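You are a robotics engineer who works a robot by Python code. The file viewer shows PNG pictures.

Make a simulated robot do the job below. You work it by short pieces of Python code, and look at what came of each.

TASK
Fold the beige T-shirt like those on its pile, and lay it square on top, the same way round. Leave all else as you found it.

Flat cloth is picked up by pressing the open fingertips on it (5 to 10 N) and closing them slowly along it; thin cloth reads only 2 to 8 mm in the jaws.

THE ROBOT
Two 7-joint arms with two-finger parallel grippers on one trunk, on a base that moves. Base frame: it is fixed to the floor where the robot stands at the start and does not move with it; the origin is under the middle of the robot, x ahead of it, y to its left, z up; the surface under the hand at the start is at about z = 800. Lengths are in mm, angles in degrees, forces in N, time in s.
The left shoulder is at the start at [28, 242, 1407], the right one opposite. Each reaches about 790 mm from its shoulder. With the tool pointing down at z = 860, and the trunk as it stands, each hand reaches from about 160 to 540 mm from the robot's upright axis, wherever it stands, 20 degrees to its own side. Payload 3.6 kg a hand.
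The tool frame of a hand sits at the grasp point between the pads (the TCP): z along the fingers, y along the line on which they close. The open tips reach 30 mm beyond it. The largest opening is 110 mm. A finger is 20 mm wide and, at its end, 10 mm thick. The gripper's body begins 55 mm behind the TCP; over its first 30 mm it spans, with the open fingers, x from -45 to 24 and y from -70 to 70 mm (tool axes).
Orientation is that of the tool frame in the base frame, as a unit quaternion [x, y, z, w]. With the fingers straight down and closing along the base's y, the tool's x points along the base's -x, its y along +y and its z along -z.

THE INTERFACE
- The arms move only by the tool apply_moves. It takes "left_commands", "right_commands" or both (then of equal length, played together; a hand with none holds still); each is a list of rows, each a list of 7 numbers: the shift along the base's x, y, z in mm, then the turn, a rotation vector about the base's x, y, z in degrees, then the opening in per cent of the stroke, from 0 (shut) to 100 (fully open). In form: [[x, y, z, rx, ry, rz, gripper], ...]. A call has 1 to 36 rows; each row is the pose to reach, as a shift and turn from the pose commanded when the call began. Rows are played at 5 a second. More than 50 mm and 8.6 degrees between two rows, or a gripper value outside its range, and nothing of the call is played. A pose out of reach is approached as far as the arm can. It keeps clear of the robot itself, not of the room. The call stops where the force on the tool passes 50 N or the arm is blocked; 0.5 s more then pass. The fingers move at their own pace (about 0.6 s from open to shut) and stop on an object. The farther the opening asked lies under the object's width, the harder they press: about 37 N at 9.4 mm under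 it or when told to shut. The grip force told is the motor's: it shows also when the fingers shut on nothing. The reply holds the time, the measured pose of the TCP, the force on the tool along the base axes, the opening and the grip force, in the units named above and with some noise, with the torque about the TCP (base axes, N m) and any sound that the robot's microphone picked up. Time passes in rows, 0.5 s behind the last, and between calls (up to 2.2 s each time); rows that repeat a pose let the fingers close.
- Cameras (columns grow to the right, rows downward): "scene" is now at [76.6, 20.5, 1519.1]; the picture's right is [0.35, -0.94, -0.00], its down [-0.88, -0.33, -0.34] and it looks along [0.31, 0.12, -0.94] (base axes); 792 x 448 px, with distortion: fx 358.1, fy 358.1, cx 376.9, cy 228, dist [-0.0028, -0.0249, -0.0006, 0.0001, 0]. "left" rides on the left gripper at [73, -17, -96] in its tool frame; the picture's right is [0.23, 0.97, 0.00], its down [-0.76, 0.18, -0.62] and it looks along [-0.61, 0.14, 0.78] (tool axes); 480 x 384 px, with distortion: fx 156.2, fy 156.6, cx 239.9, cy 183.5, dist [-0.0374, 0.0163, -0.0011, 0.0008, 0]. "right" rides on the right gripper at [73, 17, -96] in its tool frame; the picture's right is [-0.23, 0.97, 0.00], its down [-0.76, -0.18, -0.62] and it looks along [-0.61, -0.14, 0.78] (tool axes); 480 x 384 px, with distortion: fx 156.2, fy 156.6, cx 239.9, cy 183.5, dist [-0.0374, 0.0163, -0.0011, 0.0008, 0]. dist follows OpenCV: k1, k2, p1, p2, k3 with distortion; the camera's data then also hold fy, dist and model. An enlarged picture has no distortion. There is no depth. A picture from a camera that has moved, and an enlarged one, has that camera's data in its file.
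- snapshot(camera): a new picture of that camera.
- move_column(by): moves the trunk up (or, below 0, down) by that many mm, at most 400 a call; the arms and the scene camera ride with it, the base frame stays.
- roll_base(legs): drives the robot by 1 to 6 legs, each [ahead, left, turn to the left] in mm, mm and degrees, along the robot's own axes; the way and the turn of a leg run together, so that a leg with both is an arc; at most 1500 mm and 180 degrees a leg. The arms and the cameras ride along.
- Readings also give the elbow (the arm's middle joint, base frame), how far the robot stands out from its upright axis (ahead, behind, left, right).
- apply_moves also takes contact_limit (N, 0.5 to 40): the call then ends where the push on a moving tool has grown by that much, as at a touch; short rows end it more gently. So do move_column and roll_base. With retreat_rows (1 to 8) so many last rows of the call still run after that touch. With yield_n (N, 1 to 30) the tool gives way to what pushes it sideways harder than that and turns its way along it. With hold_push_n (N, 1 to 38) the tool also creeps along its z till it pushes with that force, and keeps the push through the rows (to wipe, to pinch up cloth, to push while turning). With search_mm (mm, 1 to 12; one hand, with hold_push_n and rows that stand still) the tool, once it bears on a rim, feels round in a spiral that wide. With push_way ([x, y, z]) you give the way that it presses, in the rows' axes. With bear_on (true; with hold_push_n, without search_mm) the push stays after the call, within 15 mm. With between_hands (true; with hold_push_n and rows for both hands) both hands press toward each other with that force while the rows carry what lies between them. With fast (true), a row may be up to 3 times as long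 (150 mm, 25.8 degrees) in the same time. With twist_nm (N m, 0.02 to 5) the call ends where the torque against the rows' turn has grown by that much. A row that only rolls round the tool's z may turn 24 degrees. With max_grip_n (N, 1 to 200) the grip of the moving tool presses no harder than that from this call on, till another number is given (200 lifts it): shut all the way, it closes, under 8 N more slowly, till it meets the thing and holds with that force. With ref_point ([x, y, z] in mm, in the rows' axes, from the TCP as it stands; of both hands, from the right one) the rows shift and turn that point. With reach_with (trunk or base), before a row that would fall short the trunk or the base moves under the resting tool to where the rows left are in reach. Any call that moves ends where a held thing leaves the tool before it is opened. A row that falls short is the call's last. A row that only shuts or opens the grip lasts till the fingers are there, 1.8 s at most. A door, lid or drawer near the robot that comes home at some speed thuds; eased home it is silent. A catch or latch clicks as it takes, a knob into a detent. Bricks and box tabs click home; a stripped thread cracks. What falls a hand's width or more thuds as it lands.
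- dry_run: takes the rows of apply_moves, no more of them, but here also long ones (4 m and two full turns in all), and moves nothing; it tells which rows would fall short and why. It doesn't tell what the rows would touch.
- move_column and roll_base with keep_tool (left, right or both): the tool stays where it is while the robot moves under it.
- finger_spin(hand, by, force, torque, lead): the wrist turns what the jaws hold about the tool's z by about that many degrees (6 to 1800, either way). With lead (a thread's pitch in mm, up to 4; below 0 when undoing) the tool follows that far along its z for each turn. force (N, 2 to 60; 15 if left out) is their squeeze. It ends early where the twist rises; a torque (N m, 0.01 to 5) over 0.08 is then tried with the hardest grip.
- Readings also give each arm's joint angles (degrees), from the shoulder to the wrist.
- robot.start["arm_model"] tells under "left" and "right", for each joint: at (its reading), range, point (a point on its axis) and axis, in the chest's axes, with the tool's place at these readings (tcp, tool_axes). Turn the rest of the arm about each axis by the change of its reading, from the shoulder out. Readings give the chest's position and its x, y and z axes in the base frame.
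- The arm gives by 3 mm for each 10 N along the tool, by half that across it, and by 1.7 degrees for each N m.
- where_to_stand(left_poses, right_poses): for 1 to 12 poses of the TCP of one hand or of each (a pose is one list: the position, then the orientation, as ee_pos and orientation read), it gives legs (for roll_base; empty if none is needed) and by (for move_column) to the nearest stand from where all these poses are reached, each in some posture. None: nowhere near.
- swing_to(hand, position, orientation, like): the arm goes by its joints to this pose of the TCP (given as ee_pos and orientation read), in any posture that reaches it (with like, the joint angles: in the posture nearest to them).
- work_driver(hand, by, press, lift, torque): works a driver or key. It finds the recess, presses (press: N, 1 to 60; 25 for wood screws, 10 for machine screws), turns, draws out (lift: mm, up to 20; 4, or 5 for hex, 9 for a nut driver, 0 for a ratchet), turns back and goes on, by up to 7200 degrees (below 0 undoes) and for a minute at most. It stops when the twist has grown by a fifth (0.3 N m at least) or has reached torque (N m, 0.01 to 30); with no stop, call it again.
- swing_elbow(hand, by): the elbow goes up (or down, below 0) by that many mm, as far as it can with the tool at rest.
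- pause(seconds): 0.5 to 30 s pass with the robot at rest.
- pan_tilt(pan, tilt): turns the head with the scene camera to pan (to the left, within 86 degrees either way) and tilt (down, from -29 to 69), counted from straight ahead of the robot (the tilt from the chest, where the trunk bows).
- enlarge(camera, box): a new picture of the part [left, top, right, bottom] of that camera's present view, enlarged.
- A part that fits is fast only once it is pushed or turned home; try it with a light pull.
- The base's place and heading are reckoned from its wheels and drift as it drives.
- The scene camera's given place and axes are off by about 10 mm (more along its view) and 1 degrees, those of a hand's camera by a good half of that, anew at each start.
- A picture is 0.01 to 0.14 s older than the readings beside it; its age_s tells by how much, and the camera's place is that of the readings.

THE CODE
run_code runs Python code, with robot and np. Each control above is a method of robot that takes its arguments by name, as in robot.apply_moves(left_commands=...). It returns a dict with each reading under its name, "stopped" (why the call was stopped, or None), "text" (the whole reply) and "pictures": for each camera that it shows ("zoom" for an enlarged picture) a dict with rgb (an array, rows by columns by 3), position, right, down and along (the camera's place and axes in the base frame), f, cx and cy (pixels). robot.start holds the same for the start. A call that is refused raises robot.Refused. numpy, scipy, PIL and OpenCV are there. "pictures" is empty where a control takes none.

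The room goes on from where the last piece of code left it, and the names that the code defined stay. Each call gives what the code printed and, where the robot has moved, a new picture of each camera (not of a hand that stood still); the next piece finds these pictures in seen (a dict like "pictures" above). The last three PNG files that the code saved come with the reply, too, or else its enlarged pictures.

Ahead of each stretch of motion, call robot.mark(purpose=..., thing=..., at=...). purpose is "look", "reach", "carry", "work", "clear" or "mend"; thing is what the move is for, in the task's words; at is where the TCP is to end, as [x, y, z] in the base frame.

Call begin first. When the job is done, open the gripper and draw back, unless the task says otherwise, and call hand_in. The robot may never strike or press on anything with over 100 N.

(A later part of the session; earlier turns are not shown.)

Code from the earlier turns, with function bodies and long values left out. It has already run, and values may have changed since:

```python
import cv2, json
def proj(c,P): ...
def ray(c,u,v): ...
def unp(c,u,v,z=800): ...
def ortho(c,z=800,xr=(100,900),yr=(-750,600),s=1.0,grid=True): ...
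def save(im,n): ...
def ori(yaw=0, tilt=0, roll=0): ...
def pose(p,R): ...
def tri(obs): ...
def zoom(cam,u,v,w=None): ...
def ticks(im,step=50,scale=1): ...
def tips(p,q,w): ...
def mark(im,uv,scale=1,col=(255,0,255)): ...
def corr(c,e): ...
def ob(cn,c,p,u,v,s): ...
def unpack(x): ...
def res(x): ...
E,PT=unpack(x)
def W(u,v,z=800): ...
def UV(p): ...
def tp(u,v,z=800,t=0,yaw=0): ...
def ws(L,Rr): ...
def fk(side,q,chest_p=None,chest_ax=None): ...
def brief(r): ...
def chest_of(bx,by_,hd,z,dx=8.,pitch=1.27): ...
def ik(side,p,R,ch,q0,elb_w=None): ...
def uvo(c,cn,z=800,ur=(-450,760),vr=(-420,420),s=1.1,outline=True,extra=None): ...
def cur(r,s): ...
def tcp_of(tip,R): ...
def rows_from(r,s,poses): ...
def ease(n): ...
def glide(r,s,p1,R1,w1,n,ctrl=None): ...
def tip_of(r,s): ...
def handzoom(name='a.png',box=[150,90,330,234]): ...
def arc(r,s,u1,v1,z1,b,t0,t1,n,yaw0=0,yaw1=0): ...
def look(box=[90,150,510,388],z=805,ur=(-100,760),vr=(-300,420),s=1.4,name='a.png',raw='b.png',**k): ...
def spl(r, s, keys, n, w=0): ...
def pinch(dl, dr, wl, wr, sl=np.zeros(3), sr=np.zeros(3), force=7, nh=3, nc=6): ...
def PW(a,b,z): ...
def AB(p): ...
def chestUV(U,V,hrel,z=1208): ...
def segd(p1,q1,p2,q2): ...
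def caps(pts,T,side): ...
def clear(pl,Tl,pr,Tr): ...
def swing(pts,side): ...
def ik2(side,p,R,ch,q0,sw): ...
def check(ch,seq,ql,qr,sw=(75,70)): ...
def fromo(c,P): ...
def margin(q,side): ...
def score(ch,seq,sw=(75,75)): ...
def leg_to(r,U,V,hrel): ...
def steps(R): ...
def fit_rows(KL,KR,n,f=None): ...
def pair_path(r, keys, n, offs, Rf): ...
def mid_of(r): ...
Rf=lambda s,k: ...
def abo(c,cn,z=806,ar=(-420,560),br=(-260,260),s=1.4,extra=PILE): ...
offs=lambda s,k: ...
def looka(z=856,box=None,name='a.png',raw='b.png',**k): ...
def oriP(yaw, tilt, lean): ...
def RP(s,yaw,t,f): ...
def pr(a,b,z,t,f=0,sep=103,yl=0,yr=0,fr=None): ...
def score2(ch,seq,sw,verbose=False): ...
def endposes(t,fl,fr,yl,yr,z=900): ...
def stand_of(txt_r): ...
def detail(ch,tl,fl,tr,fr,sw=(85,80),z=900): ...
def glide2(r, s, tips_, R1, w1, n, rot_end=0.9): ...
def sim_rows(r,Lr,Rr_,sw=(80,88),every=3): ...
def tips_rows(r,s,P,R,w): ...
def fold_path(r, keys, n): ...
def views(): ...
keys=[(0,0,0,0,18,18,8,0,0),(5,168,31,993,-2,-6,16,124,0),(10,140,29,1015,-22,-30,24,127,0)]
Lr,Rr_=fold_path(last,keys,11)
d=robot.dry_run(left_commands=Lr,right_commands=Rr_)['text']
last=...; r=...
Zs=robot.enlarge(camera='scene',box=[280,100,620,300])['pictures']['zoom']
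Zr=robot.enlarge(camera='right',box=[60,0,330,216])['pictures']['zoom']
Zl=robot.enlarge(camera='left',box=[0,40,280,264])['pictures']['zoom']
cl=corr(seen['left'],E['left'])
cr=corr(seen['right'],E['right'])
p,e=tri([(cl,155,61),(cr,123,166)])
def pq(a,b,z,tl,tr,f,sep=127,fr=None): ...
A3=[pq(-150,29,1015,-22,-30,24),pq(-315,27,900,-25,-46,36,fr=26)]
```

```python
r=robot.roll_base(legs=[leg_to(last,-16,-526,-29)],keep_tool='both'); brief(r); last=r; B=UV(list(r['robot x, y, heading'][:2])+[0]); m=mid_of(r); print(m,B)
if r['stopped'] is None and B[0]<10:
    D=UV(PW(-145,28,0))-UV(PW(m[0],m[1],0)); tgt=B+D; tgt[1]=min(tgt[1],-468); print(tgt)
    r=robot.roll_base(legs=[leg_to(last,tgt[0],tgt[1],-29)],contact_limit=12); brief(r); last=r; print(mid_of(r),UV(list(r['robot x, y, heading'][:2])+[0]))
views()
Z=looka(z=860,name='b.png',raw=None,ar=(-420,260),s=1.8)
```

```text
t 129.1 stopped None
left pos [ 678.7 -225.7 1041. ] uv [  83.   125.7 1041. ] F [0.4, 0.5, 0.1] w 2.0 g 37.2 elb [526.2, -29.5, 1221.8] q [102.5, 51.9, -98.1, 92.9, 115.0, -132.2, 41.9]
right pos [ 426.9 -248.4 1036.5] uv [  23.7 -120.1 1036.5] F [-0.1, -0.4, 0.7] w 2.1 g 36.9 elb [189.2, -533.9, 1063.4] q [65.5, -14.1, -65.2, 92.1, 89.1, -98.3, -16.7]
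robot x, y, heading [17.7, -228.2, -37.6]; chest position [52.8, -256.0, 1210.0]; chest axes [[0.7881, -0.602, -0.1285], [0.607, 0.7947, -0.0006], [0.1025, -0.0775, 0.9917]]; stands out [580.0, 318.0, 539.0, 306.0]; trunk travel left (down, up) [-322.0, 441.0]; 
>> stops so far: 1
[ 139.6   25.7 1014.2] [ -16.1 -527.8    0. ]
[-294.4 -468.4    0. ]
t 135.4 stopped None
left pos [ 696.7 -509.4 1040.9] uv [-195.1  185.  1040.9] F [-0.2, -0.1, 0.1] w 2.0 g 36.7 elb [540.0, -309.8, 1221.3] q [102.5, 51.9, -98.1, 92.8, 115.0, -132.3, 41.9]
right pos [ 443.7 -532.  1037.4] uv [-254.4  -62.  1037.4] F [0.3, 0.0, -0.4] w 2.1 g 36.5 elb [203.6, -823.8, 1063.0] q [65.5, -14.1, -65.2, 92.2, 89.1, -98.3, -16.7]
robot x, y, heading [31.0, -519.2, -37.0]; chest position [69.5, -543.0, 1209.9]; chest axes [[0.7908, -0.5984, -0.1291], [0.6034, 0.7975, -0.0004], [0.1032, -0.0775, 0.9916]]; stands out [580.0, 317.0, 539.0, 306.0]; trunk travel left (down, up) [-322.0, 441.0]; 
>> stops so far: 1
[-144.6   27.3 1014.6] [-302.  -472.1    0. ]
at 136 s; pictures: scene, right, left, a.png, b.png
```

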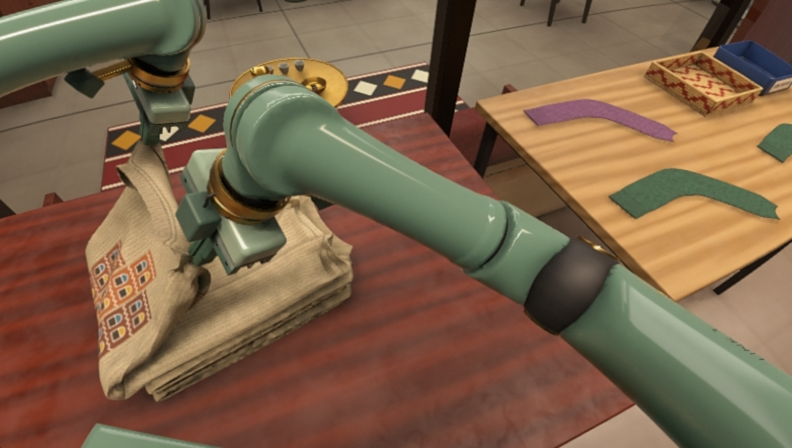

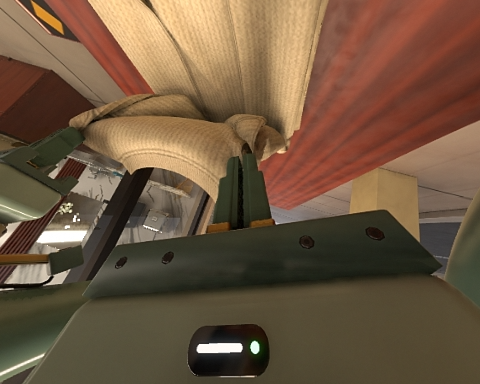

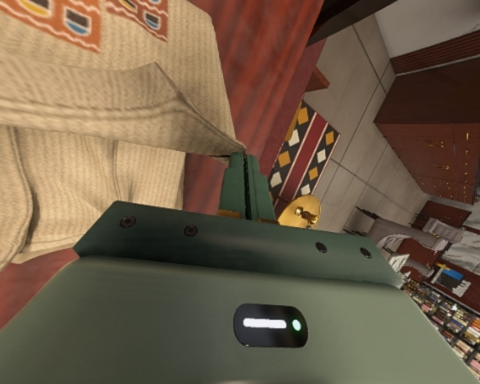

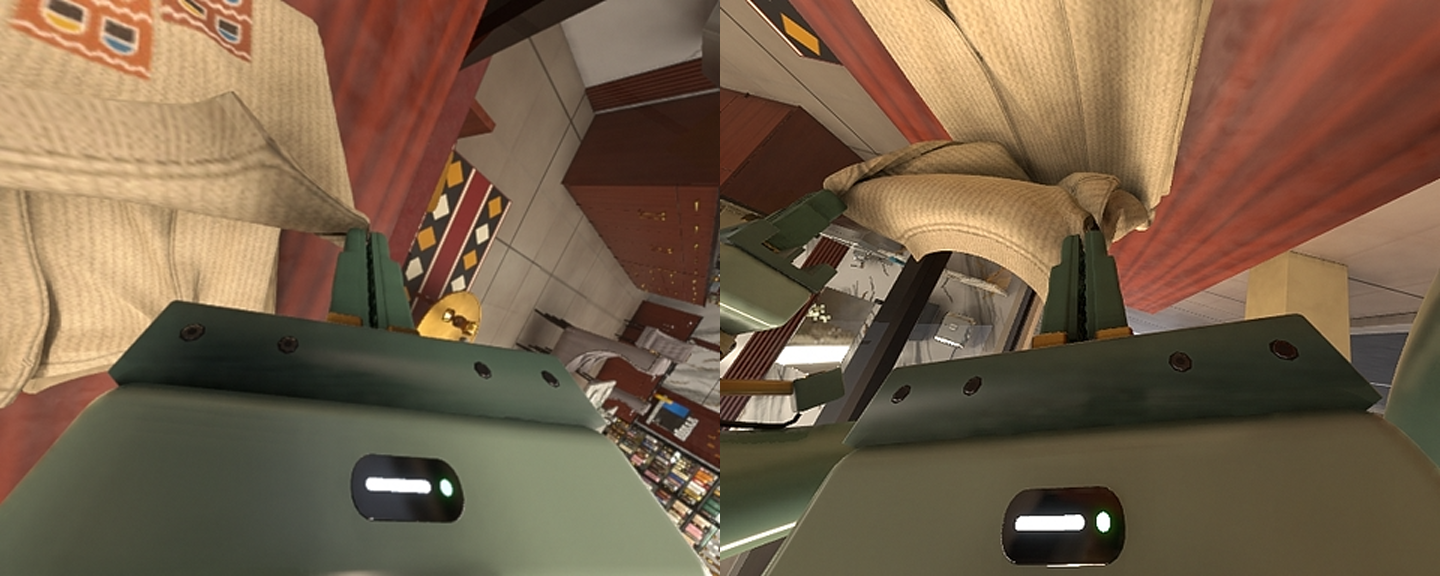

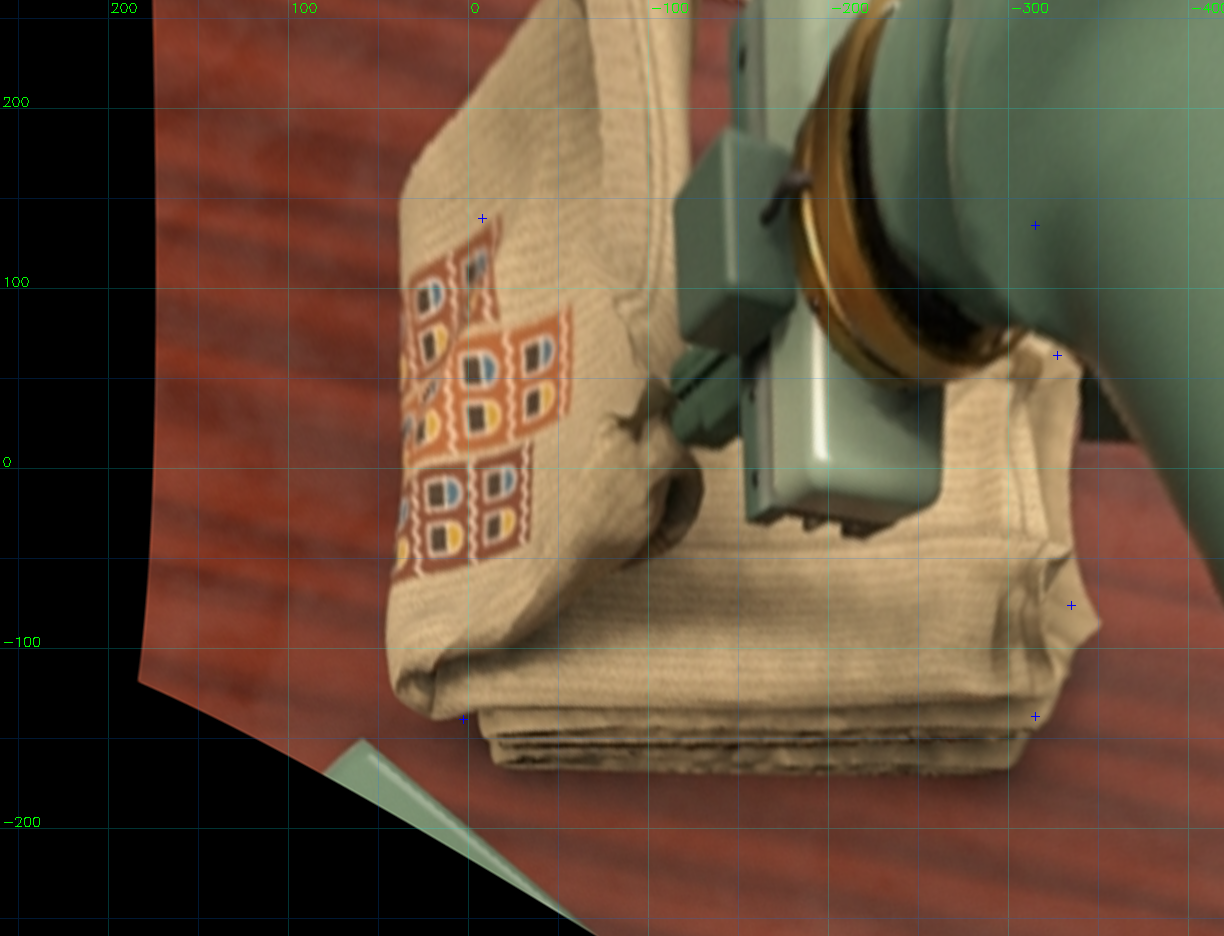

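```python
Zs=robot.enlarge(camera='scene',box=[60,130,370,410])['pictures']['zoom']; save(cv2.resize(Zs['rgb'],None,fx=1.9,fy=1.9,interpolation=cv2.INTER_CUBIC),'a.png')
Zr=robot.enlarge(camera='right',box=[60,40,310,240])['pictures']['zoom']; save(cv2.resize(Zr['rgb'][::-1,::-1],None,fx=2,fy=2,interpolation=cv2.INTER_CUBIC),'b.png')
CH=(np.array(last['chest position']),np.array(last['chest axes']))
for a,z in((-180,990),(-220,960)):
  for tl,f in((45,24),(55,24),(65,24),(55,36),(65,40)):
    for tr,fr in((70,24),):
        print(a,tl,f,tr,end=' '); score2(CH,[pq(a,27,z,-tl,-tr,f,fr=fr)],(105,65),True)
```

```text
-180 45 24 70    -180 err 0 0 L [  98   28 -107   62  131 -152   55] R [ 70   0 -79  72 144 -64 -83] sw 105 65 elbz 1201 1067 clear 89
-180 55 24 70    -180 err 0 0 L [  96   19 -114   48  140 -161   57] R [ 70   0 -79  72 144 -64 -83] sw 112 65 elbz 1189 1067 clear 70
-180 65 24 70    -180 err 1 0 L [  87   -1 -144    5  148 -150   27] R [ 70   0 -79  72 144 -64 -83] sw -36 65 elbz 1126 1067 clear -4
-180 55 36 70    -180 err 0 0 L [  97   20 -116   55  137 -161   71] R [ 70   0 -79  72 144 -64 -83] sw 113 65 elbz 1191 1067 clear 58
-180 65 40 70    -180 err 0 0 L [  94   10 -129   36  143 -161   67] R [ 70   0 -79  72 144 -64 -83] sw 127 65 elbz 1169 1067 clear 31
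-220 45 24 70    -220 err 0 0 L [  93   17 -107   46  122 -144   44] R [ 68   2 -78  67 149 -71 -88] sw 105 65 elbz 1175 1057 clear 83
-220 55 24 70    -220 err 3 0 L [  87    0 -113   11  117 -141   26] R [ 68   2 -78  67 149 -71 -88] sw 105 65 elbz 1139 1057 clear 34
-220 65 24 70    -220 err 28 0 L [  86   -1 -123   11  131 -151   35] R [ 68   2 -78  67 149 -71 -88] sw 105 65 elbz 1128 1057 clear 19
-220 55 36 70    -220 err 0 0 L [  87    8 -107   31  117 -152   53] R [ 68   2 -78  67 149 -71 -88] sw 105 65 elbz 1145 1057 clear 39
-220 65 40 70    -220 err 19 0 L [  83   -2 -117   11  117 -150   46] R [ 68   2 -78  67 149 -71 -88] sw 105 65 elbz 1120 1057 clear 2
at 136 s; pictures: a.png, b.png
```

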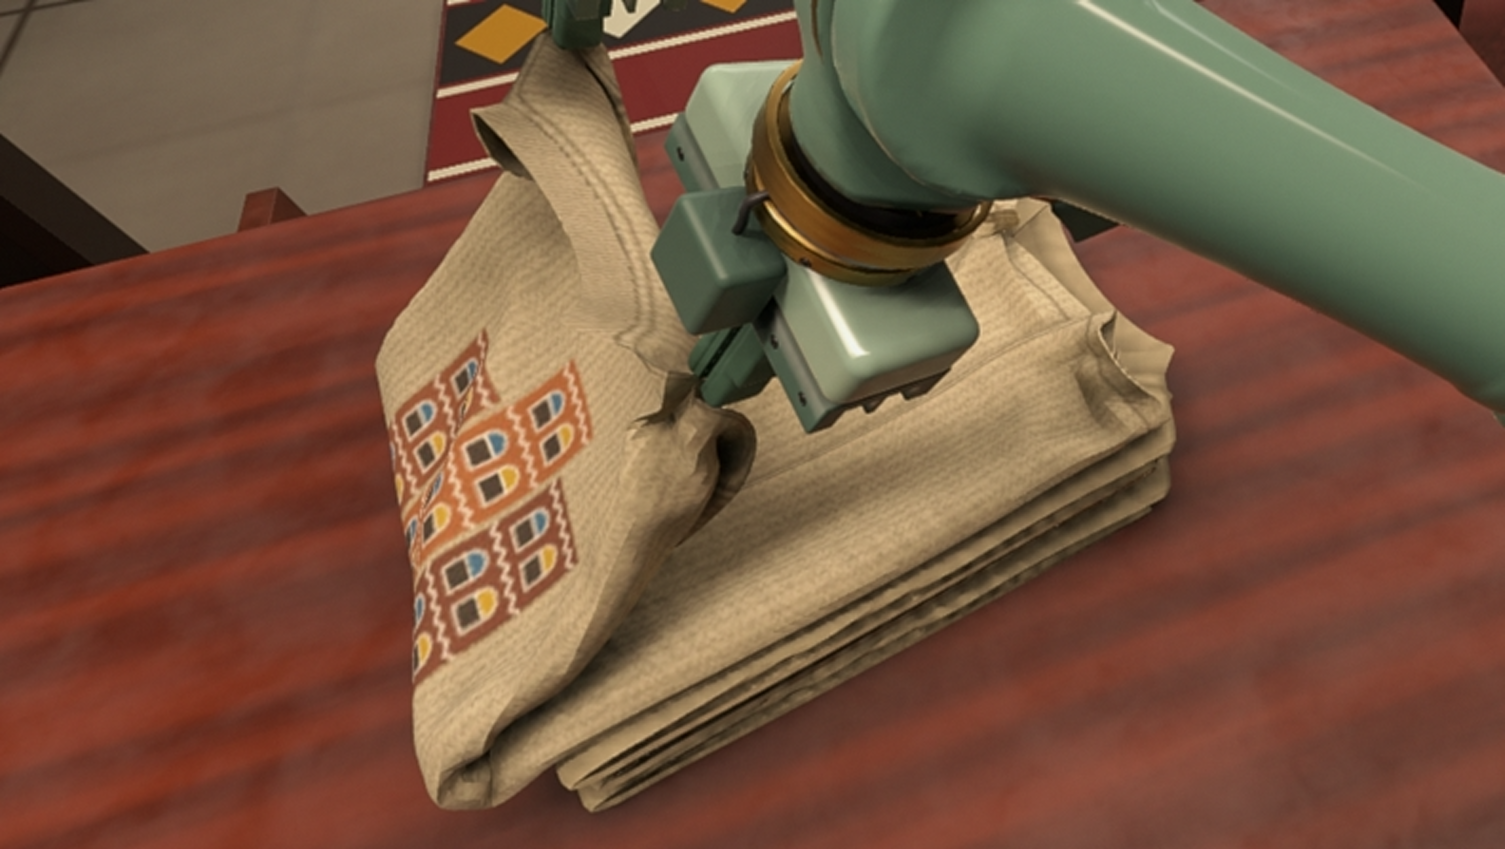

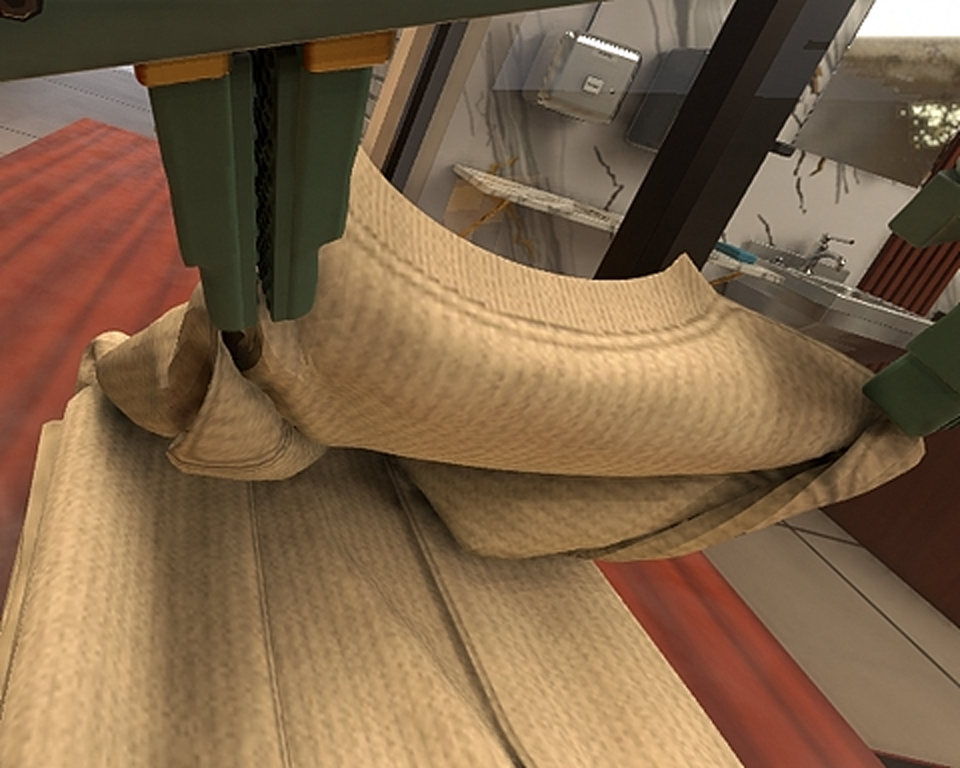

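```python
keys=[(0,0,0,0,-22,-30,24,0,0),(4,-168,27,1000,-36,-50,25,127,0),(9,-205,27,972,-47,-68,26,126,0)]
Lr,Rr_=fold_path(last,keys,9)
d=robot.dry_run(left_commands=Lr,right_commands=Rr_)['text']; print(steps(Lr),steps(Rr_),d)
def views2():
    Zs=robot.enlarge(camera='scene',box=[60,130,400,410])['pictures']['zoom']; save(cv2.resize(Zs['rgb'],None,fx=1.9,fy=1.9,interpolation=cv2.INTER_CUBIC),'a.png')
    save(np.hstack([cv2.resize(robot.enlarge(camera=s,box=[0,0,340,272])['pictures']['zoom']['rgb'][::-1,::-1],None,fx=1.6,fy=1.6,interpolation=cv2.INTER_CUBIC) for s in('left','right')]),'b.png')
    save(abo(Zs,'scene',z=870,ar=(-420,150),br=(-220,240),s=2),'c.png')
if d.startswith('every'):
    r=robot.apply_moves(left_commands=Lr,right_commands=Rr_); brief(r); last=r; print(mid_of(r)); views2()
```

```text
(np.float64(11.27816496568961), np.float64(3.71504533664856)) (np.float64(11.66537154530861), np.float64(5.233611520017022)) every row is in reach
t 138.1 stopped None
left pos [ 700.6 -579.1  991.1] uv [-263.5  199.   991.1] F [-0.5, 0.5, -0.9] w 2.0 g 36.9 elb [523.7, -477.8, 1194.6] q [97.1, 20.6, -113.1, 53.8, 128.2, -145.5, 50.0]
right pos [ 453.  -602.4  980.5] uv [-322.7  -42.5  980.5] F [-0.6, -0.9, 0.6] w 2.1 g 37.1 elb [151.9, -827.6, 991.5] q [49.1, -7.8, -46.9, 72.0, 119.2, -93.7, -67.8]
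robot x, y, heading [30.9, -519.1, -37.0]; chest position [68.9, -543.6, 1209.5]; chest axes [[0.7909, -0.5984, -0.1283], [0.6033, 0.7975, -0.0004], [0.1026, -0.0771, 0.9917]]; stands out [669.0, 317.0, 402.0, 301.0]; trunk travel left (down, up) [-322.0, 441.0]; 
>> left joints allow a turn about the tool's z of: [230.0, -140.0]
>> right joints allow a turn about the tool's z of: [270.0, -110.0]
>> stops so far: 1
[-203.3   26.1  971.6]
at 139 s; pictures: scene, right, left, a.png, b.png, c.png
```

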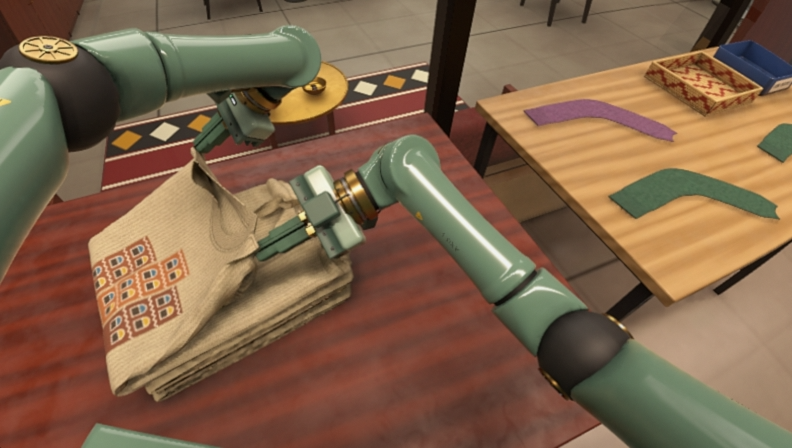

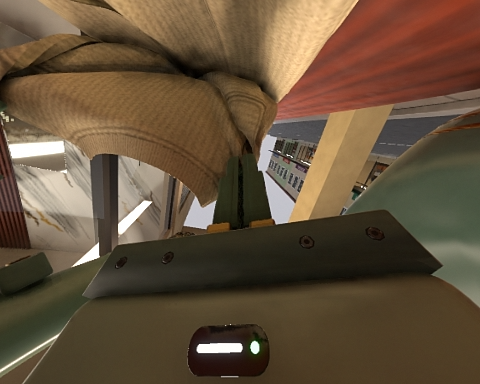

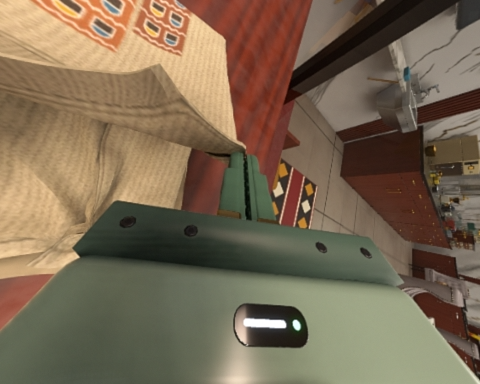

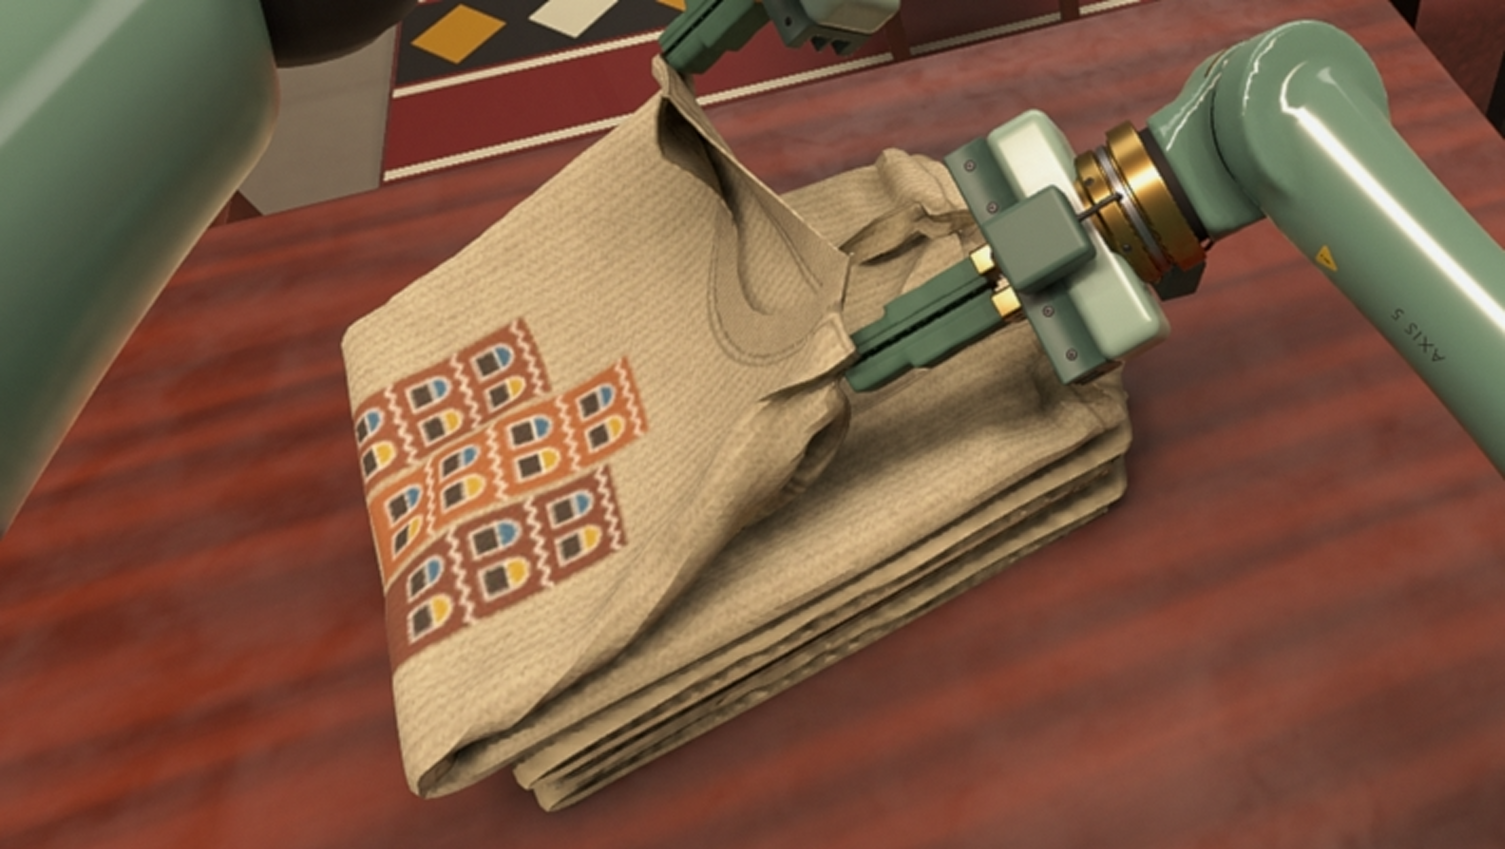

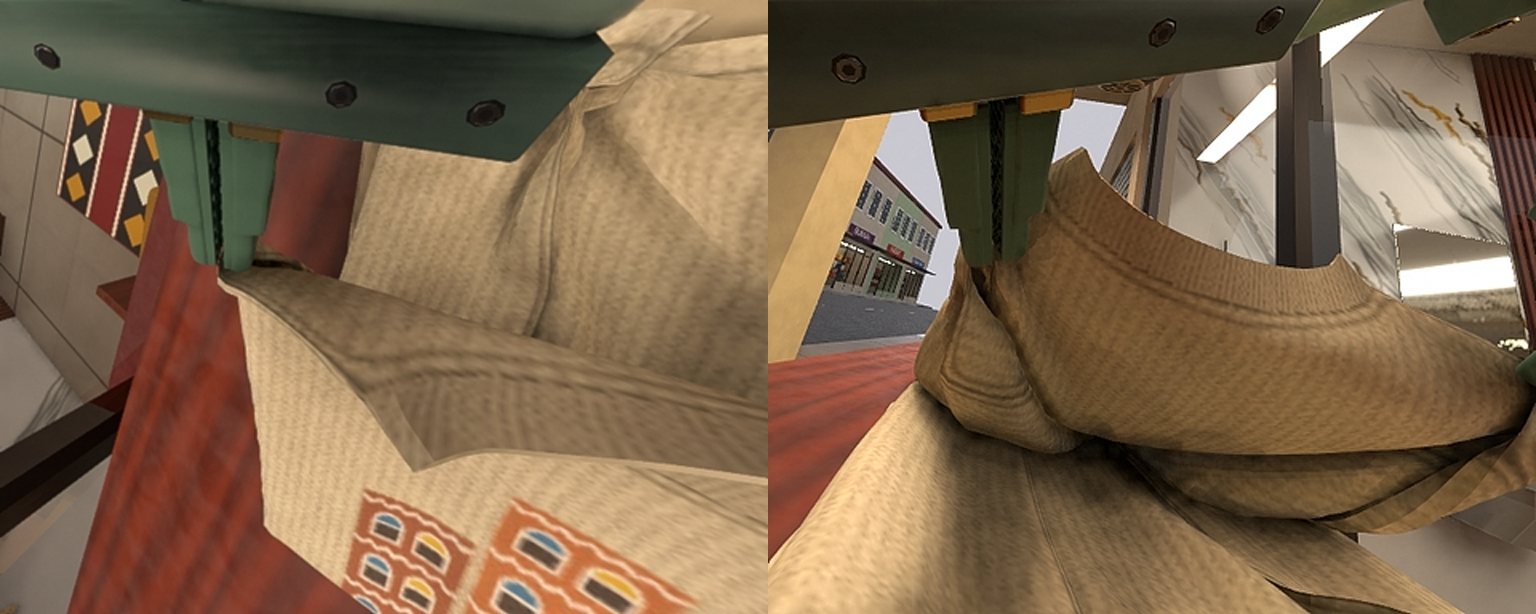

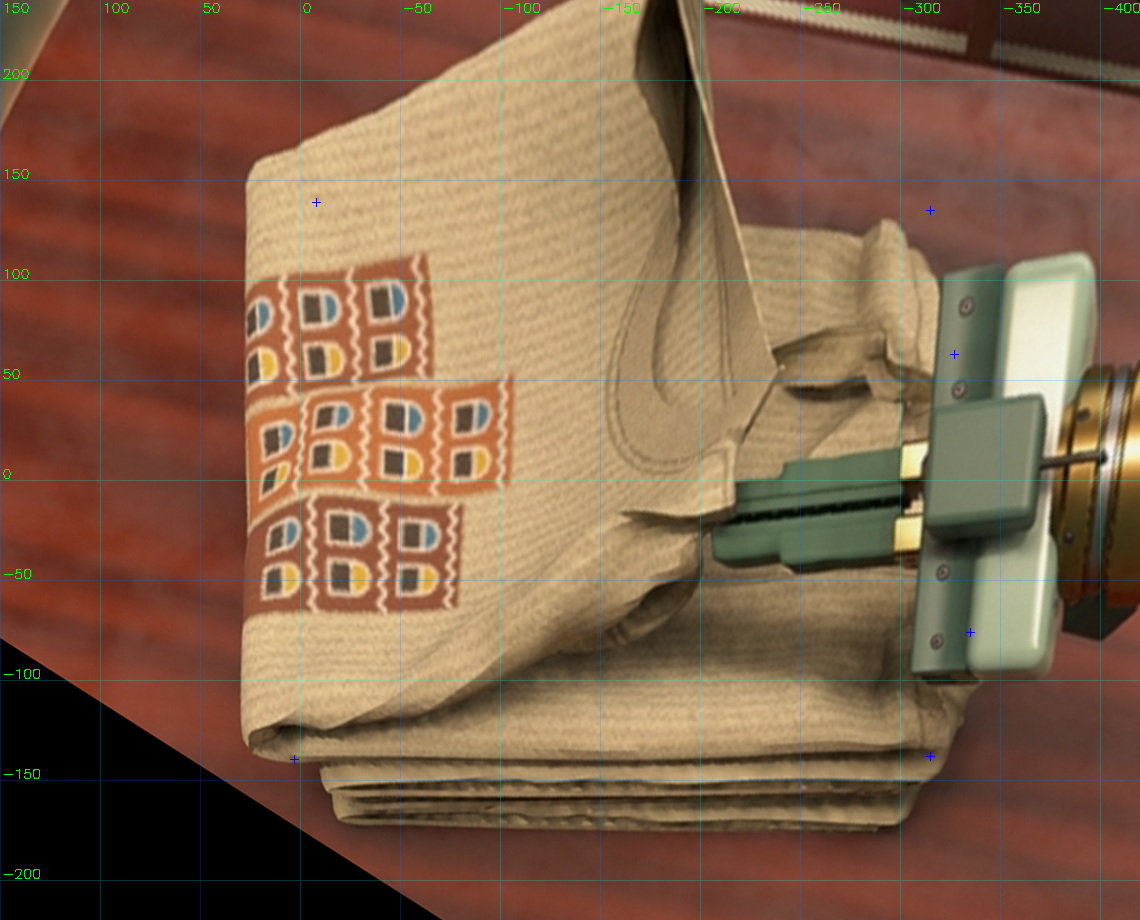

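```python
for U,V,h in((-302,-472,-28.6),(-345,-472,-31),(-365,-478,-34),(-385,-485,-33)):
  for tl,f in((35,30),(40,28),(45,28),(45,34)):
    ch=chestUV(U,V,h)
    Rl=RP('left',0,-tl,f); ql,a,Ta,el=ik2('left',tcp_of(PW(-290,150,903),Rl),Rl,ch,np.array([90,15,-105,50,110,-135,45.]),102)
    Rr=RP('right',0,-66,22); qr,b,Tb,er=ik2('right',tcp_of(PW(-290,-100,903),Rr),Rr,ch,np.array([50,0,-50,72,119,-90,-67.]),55)
    s0=score2(ch,[pq(-203,26,972,-47,-68,26)],(110,55))
    print(U,V,h,tl,f,'err %.0f %.0f'%(el,er),ql.round(),qr.round(),'elb',UV(b[3]).round(),'wrist z %.0f'%b[5,2],'clear %.0f'%clear(a,Ta,b,Tb),'now %.0f'%s0[0])
```

```text
-302 -472 -28.6 35 30 err 0 0 [  87.    6. -104.   32.  101. -121.   30.] [ 62.   2. -67.  55. 143. -86. -88.] elb [-653. -295. 1032.] wrist z 986 clear 70 now 19
-302 -472 -28.6 40 28 err 9 0 [  85.   -4. -113.   11.  107. -118.   19.] [ 62.   2. -67.  55. 143. -86. -88.] elb [-653. -295. 1032.] wrist z 986 clear 56 now 19
-302 -472 -28.6 45 28 err 23 0 [  84.   -4. -113.   11.  108. -122.   22.] [ 62.   2. -67.  55. 143. -86. -88.] elb [-653. -295. 1032.] wrist z 986 clear 50 now 19
-302 -472 -28.6 45 34 err 18 0 [  83.   -5. -113.   11.  103. -121.   26.] [ 62.   2. -67.  55. 143. -86. -88.] elb [-653. -295. 1032.] wrist z 986 clear 38 now 19
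-345 -472 -31 35 30 err 0 0 [  88.   23. -104.   55.  104. -126.   42.] [ 63.  -6. -71.  50. 142. -82. -89.] elb [-666. -290. 1038.] wrist z 986 clear 78 now 15
-345 -472 -31 40 28 err 0 0 [  87.   18. -103.   44.  106. -130.   38.] [ 63.  -6. -71.  50. 142. -82. -89.] elb [-666. -290. 1038.] wrist z 986 clear 75 now 15
-345 -472 -31 45 28 err 0 0 [  84.   10. -103.   29.  105. -131.   33.] [ 63.  -6. -71.  50. 142. -82. -89.] elb [-666. -290. 1038.] wrist z 986 clear 61 now 15
-345 -472 -31 45 34 err 0 0 [  84.   12. -104.   36.  103. -133.   42.] [ 63.  -6. -71.  50. 142. -82. -89.] elb [-666. -290. 1038.] wrist z 986 clear 53 now 15
-365 -478 -34 35 30 err 0 0 [  88.   33. -103.   63.  104. -127.   44.] [ 64. -15. -73.  39. 145. -84. -93.] elb [-650. -291. 1053.] wrist z 986 clear 79 now 7
-365 -478 -34 40 28 err 0 0 [  87.   28. -103.   54.  107. -132.   43.] [ 64. -15. -73.  39. 145. -84. -93.] elb [-650. -291. 1053.] wrist z 986 clear 79 now 7
-365 -478 -34 45 28 err 0 0 [  85.   23. -102.   44.  108. -135.   41.] [ 64. -15. -73.  39. 145. -84. -93.] elb [-650. -291. 1053.] wrist z 986 clear 70 now 7
-365 -478 -34 45 34 err 0 0 [  85.   24. -103.   49.  106. -137.   49.] [ 64. -15. -73.  39. 145. -84. -93.] elb [-650. -291. 1053.] wrist z 986 clear 59 now 7
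-385 -485 -33 35 30 err 0 0 [  88.   34. -103.   63.  102. -125.   42.] [ 65. -18. -73.  36. 145. -83. -94.] elb [-654. -289. 1057.] wrist z 986 clear 78 now 4
-385 -485 -33 40 28 err 0 0 [  87.   29. -103.   54.  105. -130.   40.] [ 65. -18. -73.  36. 145. -83. -94.] elb [-654. -289. 1057.] wrist z 986 clear 77 now 4
-385 -485 -33 45 28 err 0 0 [  85.   24. -102.   44.  106. -133.   39.] [ 65. -18. -73.  36. 145. -83. -94.] elb [-654. -289. 1057.] wrist z 986 clear 68 now 4
-385 -485 -33 45 34 err 0 0 [  85.   25. -103.   49.  103. -135.   46.] [ 65. -18. -73.  36. 145. -83. -94.] elb [-654. -289. 1057.] wrist z 986 clear 58 now 4
at 139 s; pictures: none, as the robot has not moved
```

```python
r=robot.roll_base(legs=[leg_to(last,-345,-473,-31)],keep_tool='both',contact_limit=12); brief(r); last=r; B=UV(list(r['robot x, y, heading'][:2])+[0]); m=mid_of(r); print(m,B)
keys=[(0,0,0,0,-47,-68,26,0,0),(5,-245,26,940,-46,-68,26,126,0),(9,-275,26,917,-45,-68,26,125,0)]
Lr,Rr_=fold_path(last,keys,9)
d=robot.dry_run(left_commands=Lr,right_commands=Rr_)['text']; print(steps(Lr),steps(Rr_),d)
def views2(box=[30,130,380,420]):
    Zs=robot.enlarge(camera='scene',box=box)['pictures']['zoom']; save(cv2.resize(Zs['rgb'],None,fx=1.9,fy=1.9,interpolation=cv2.INTER_CUBIC),'a.png')
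    save(np.hstack([cv2.resize(robot.enlarge(camera=s,box=[0,0,340,272])['pictures']['zoom']['rgb'][::-1,::-1],None,fx=1.6,fy=1.6,interpolation=cv2.INTER_CUBIC) for s in('left','right')]),'b.png')
    save(abo(Zs,'scene',z=875,ar=(-420,150),br=(-220,240),s=2),'c.png'); return Zs
if d.startswith('every') and r['stopped'] is None:
    r=robot.apply_moves(left_commands=Lr,right_commands=Rr_); brief(r); last=r; print(mid_of(r))
Zs=views2()
```

```text
t 140.3 stopped None
left pos [ 699.7 -578.2  991.7] uv [-262.7  198.   991.7] F [-0.8, 0.5, 0.0] w 2.0 g 36.9 elb [537.2, -473.1, 1206.8] q [100.1, 33.1, -115.6, 67.7, 127.7, -144.1, 52.9]
right pos [ 452.5 -601.5  980.7] uv [-321.9  -43.1  980.7] F [-0.5, 0.9, -0.3] w 2.1 g 37.5 elb [152.9, -839.0, 998.8] q [48.9, -15.5, -49.5, 66.7, 114.6, -90.2, -69.9]
robot x, y, heading [25.0, -557.5, -39.2]; chest position [60.8, -585.0, 1210.1]; chest axes [[0.7663, -0.6295, -0.1282], [0.6347, 0.7727, -0.0006], [0.0994, -0.0809, 0.9918]]; stands out [639.0, 323.0, 466.0, 307.0]; trunk travel left (down, up) [-322.0, 441.0]; 
>> stops so far: 1
[-202.4   25.4  972. ] [-340.8 -472.5    0. ]
(np.float64(11.229053313269368), np.float64(0.26753615702477906)) (np.float64(11.066117214119808), np.float64(0.30787904135684696)) every row is in reach
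t 143.3 stopped None
left pos [ 703.8 -650.2  935.3] uv [-333.3  212.6  935.3] F [-0.2, 0.7, 0.6] w 2.0 g 36.8 elb [502.6, -561.9, 1148.3] q [88.4, 15.7, -108.2, 39.0, 113.6, -133.7, 37.1]
right pos [ 457.  -674.3  925.7] uv [-393.2  -28.1  925.7] F [0.7, 0.2, 0.8] w 2.1 g 37.2 elb [146.4, -860.0, 1000.1] q [50.4, -12.2, -45.0, 54.1, 120.8, -97.3, -81.1]
robot x, y, heading [25.0, -557.4, -39.2]; chest position [61.5, -586.5, 1209.1]; chest axes [[0.7663, -0.6294, -0.1287], [0.6347, 0.7728, 0.0], [0.0995, -0.0817, 0.9917]]; stands out [686.0, 323.0, 390.0, 305.0]; trunk travel left (down, up) [-322.0, 441.0]; 
>> left joints allow a turn about the tool's z of: [210.0, -140.0]
>> right joints allow a turn about the tool's z of: [270.0, -90.0]
>> stops so far: 1
[-275.3   25.8  915.8]
at 143 s; pictures: scene, right, left, a.png, b.png, c.png
```

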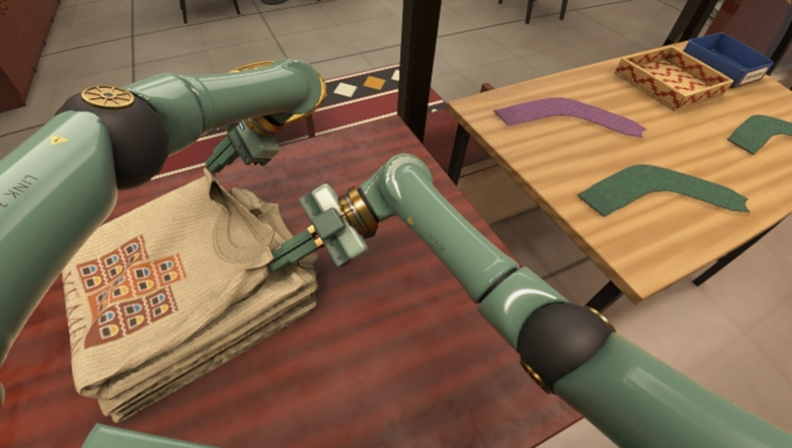

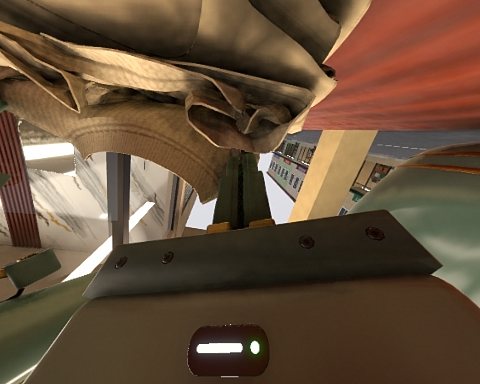

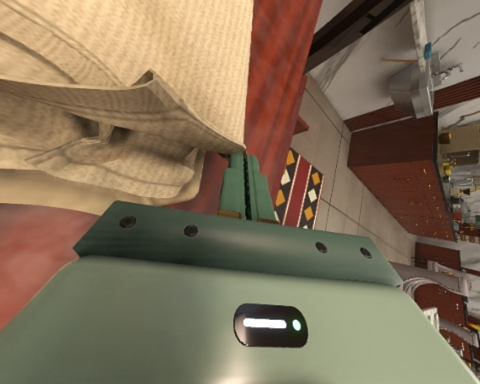

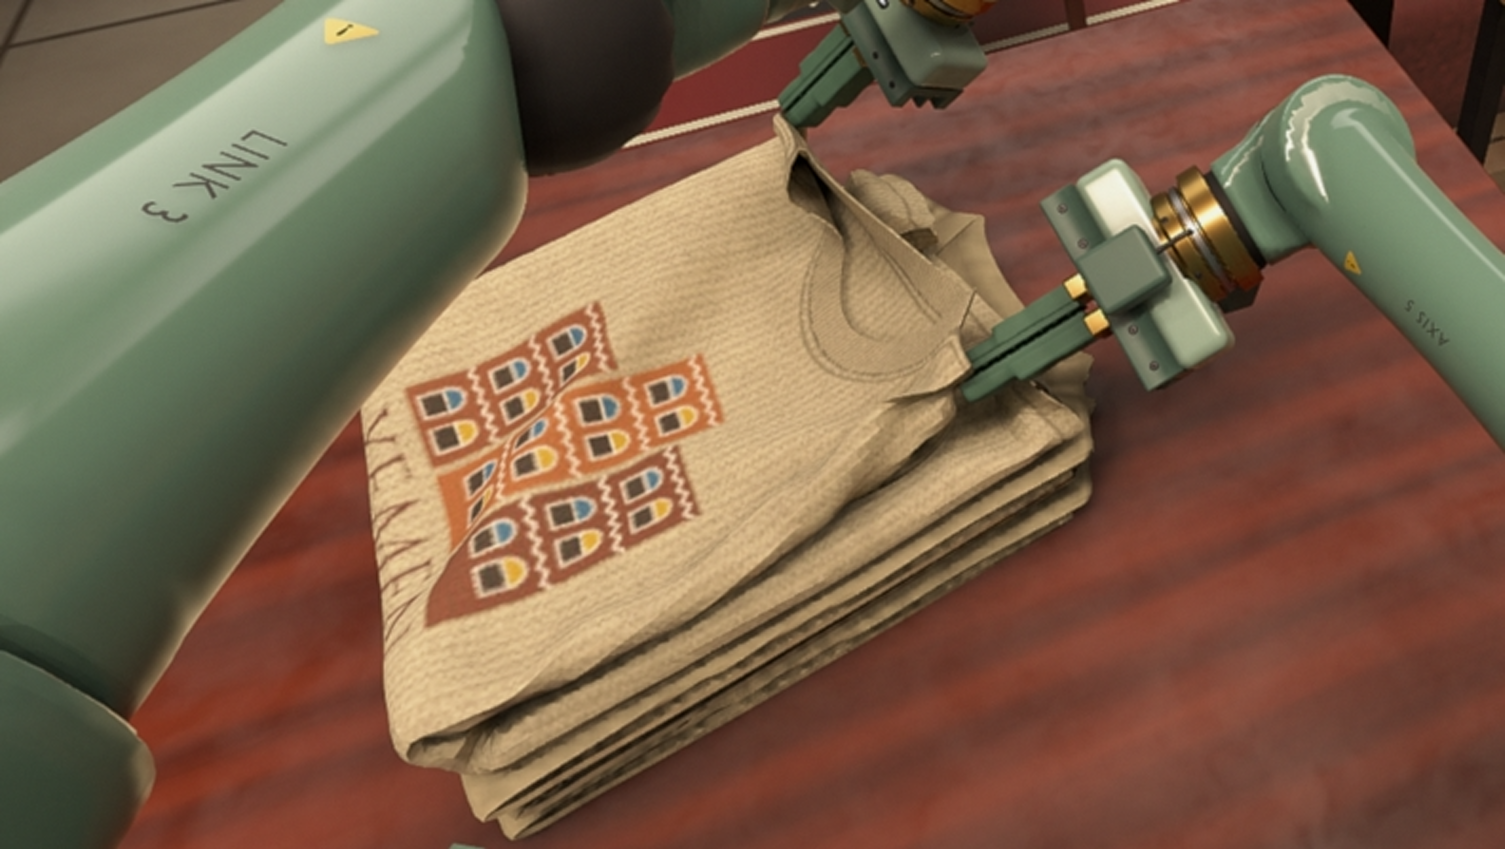

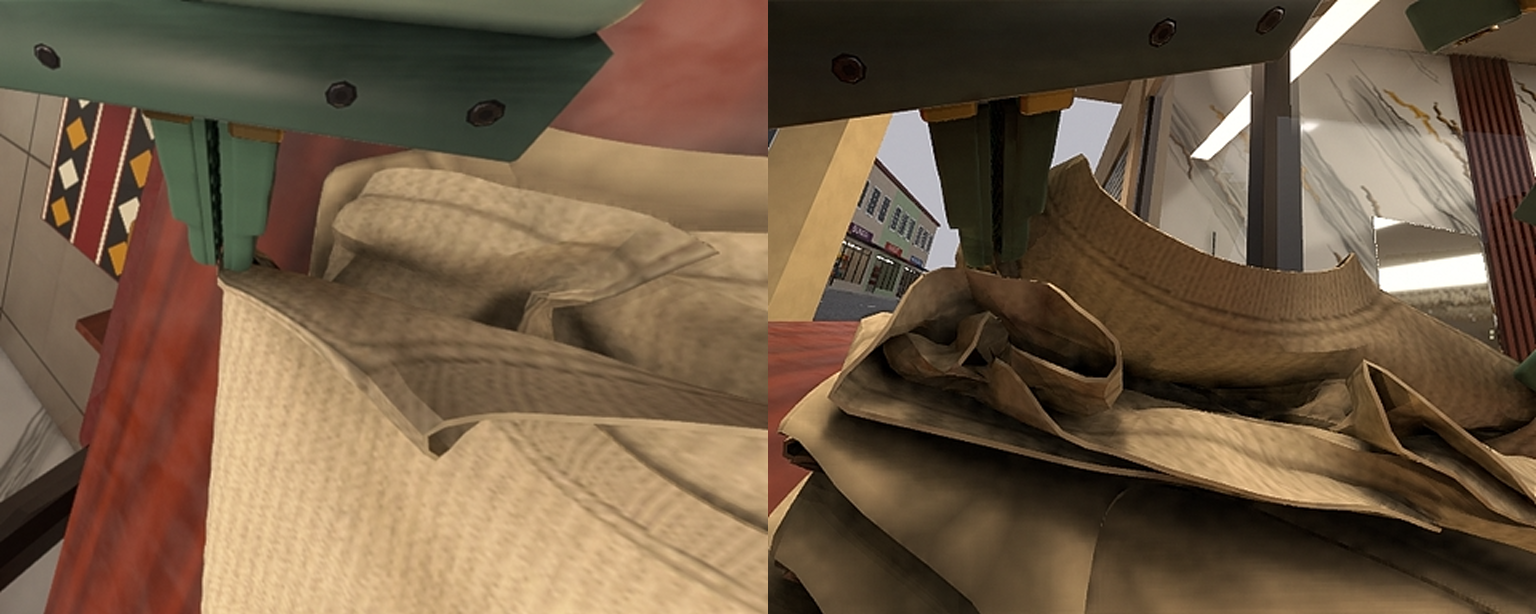

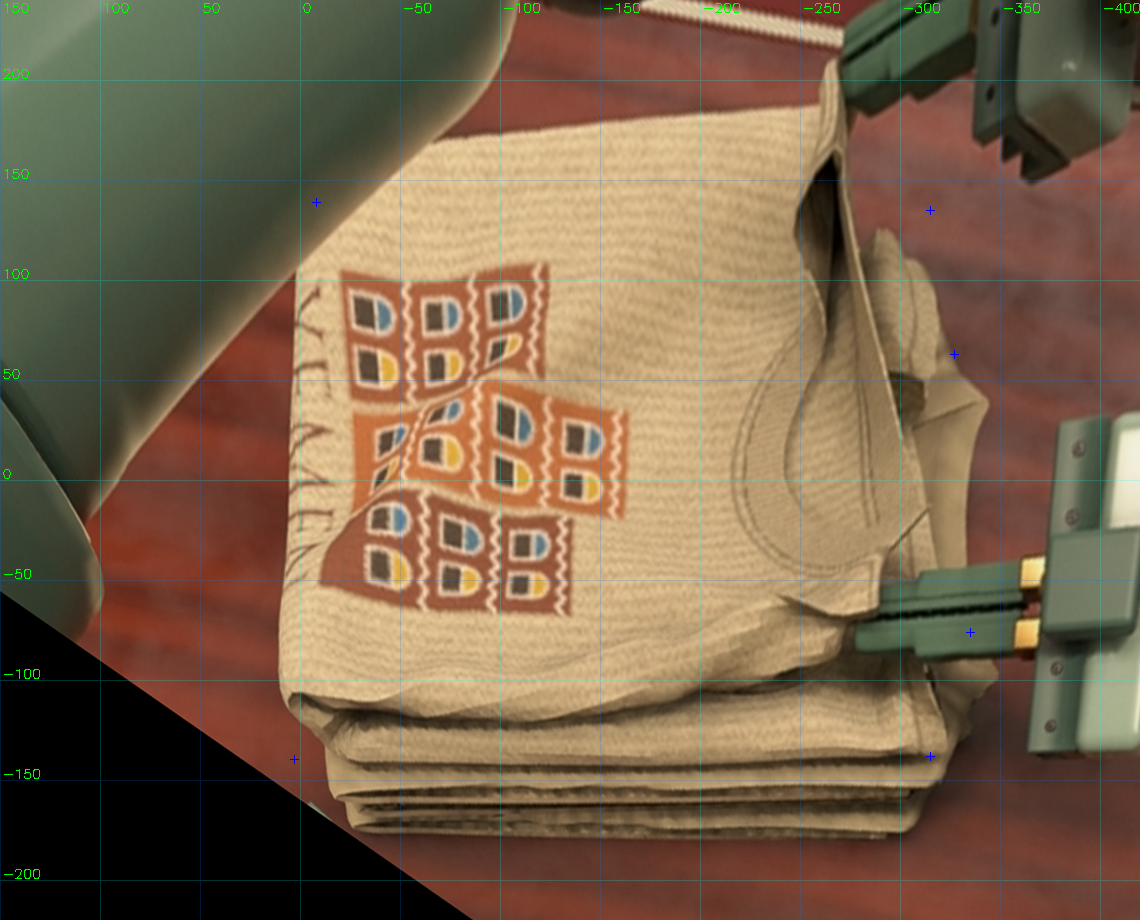

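```python
keys=[(0,0,0,0,-45,-68,26,0,0),(4,-293,18,912,-43,-68,26,125,0),(7,-307,14,907,-41,-68,26,124,0)]
Lr,Rr_=fold_path(last,keys,7)
d=robot.dry_run(left_commands=Lr,right_commands=Rr_)['text']; print(steps(Lr),steps(Rr_),d)
if d.startswith('every'):
    r=robot.apply_moves(left_commands=Lr,right_commands=Rr_); brief(r); last=r; print(mid_of(r))
    Zs=views2()
```

```text
(np.float64(5.037779391768785), np.float64(0.718706965282308)) (np.float64(5.164822527336359), np.float64(0.26477168875121065)) every row is in reach
t 145.4 stopped None
left pos [ 691.3 -682.   930.3] uv [-366.6  204.9  930.3] F [0.4, 0.2, -0.1] w 2.0 g 37.0 elb [487.6, -578.3, 1145.0] q [87.8, 12.0, -106.7, 36.9, 111.8, -130.7, 36.7]
right pos [ 451.2 -706.2  917.1] uv [-425.6  -29.1  917.1] F [0.1, 0.9, 0.6] w 2.1 g 36.8 elb [139.9, -873.3, 998.7] q [50.5, -9.3, -43.3, 53.0, 123.9, -100.8, -82.6]
robot x, y, heading [25.0, -557.4, -39.2]; chest position [61.6, -586.3, 1209.2]; chest axes [[0.7664, -0.6294, -0.1286], [0.6347, 0.7728, -0.0003], [0.0996, -0.0814, 0.9917]]; stands out [687.0, 323.0, 357.0, 303.0]; trunk travel left (down, up) [-322.0, 441.0]; 
>> left joints allow a turn about the tool's z of: [210.0, -140.0]
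>> right joints allow a turn about the tool's z of: [270.0, -90.0]
>> stops so far: 1
[-307.3   15.2  908.6]
at 146 s; pictures: scene, right, left, a.png, b.png, c.png
```

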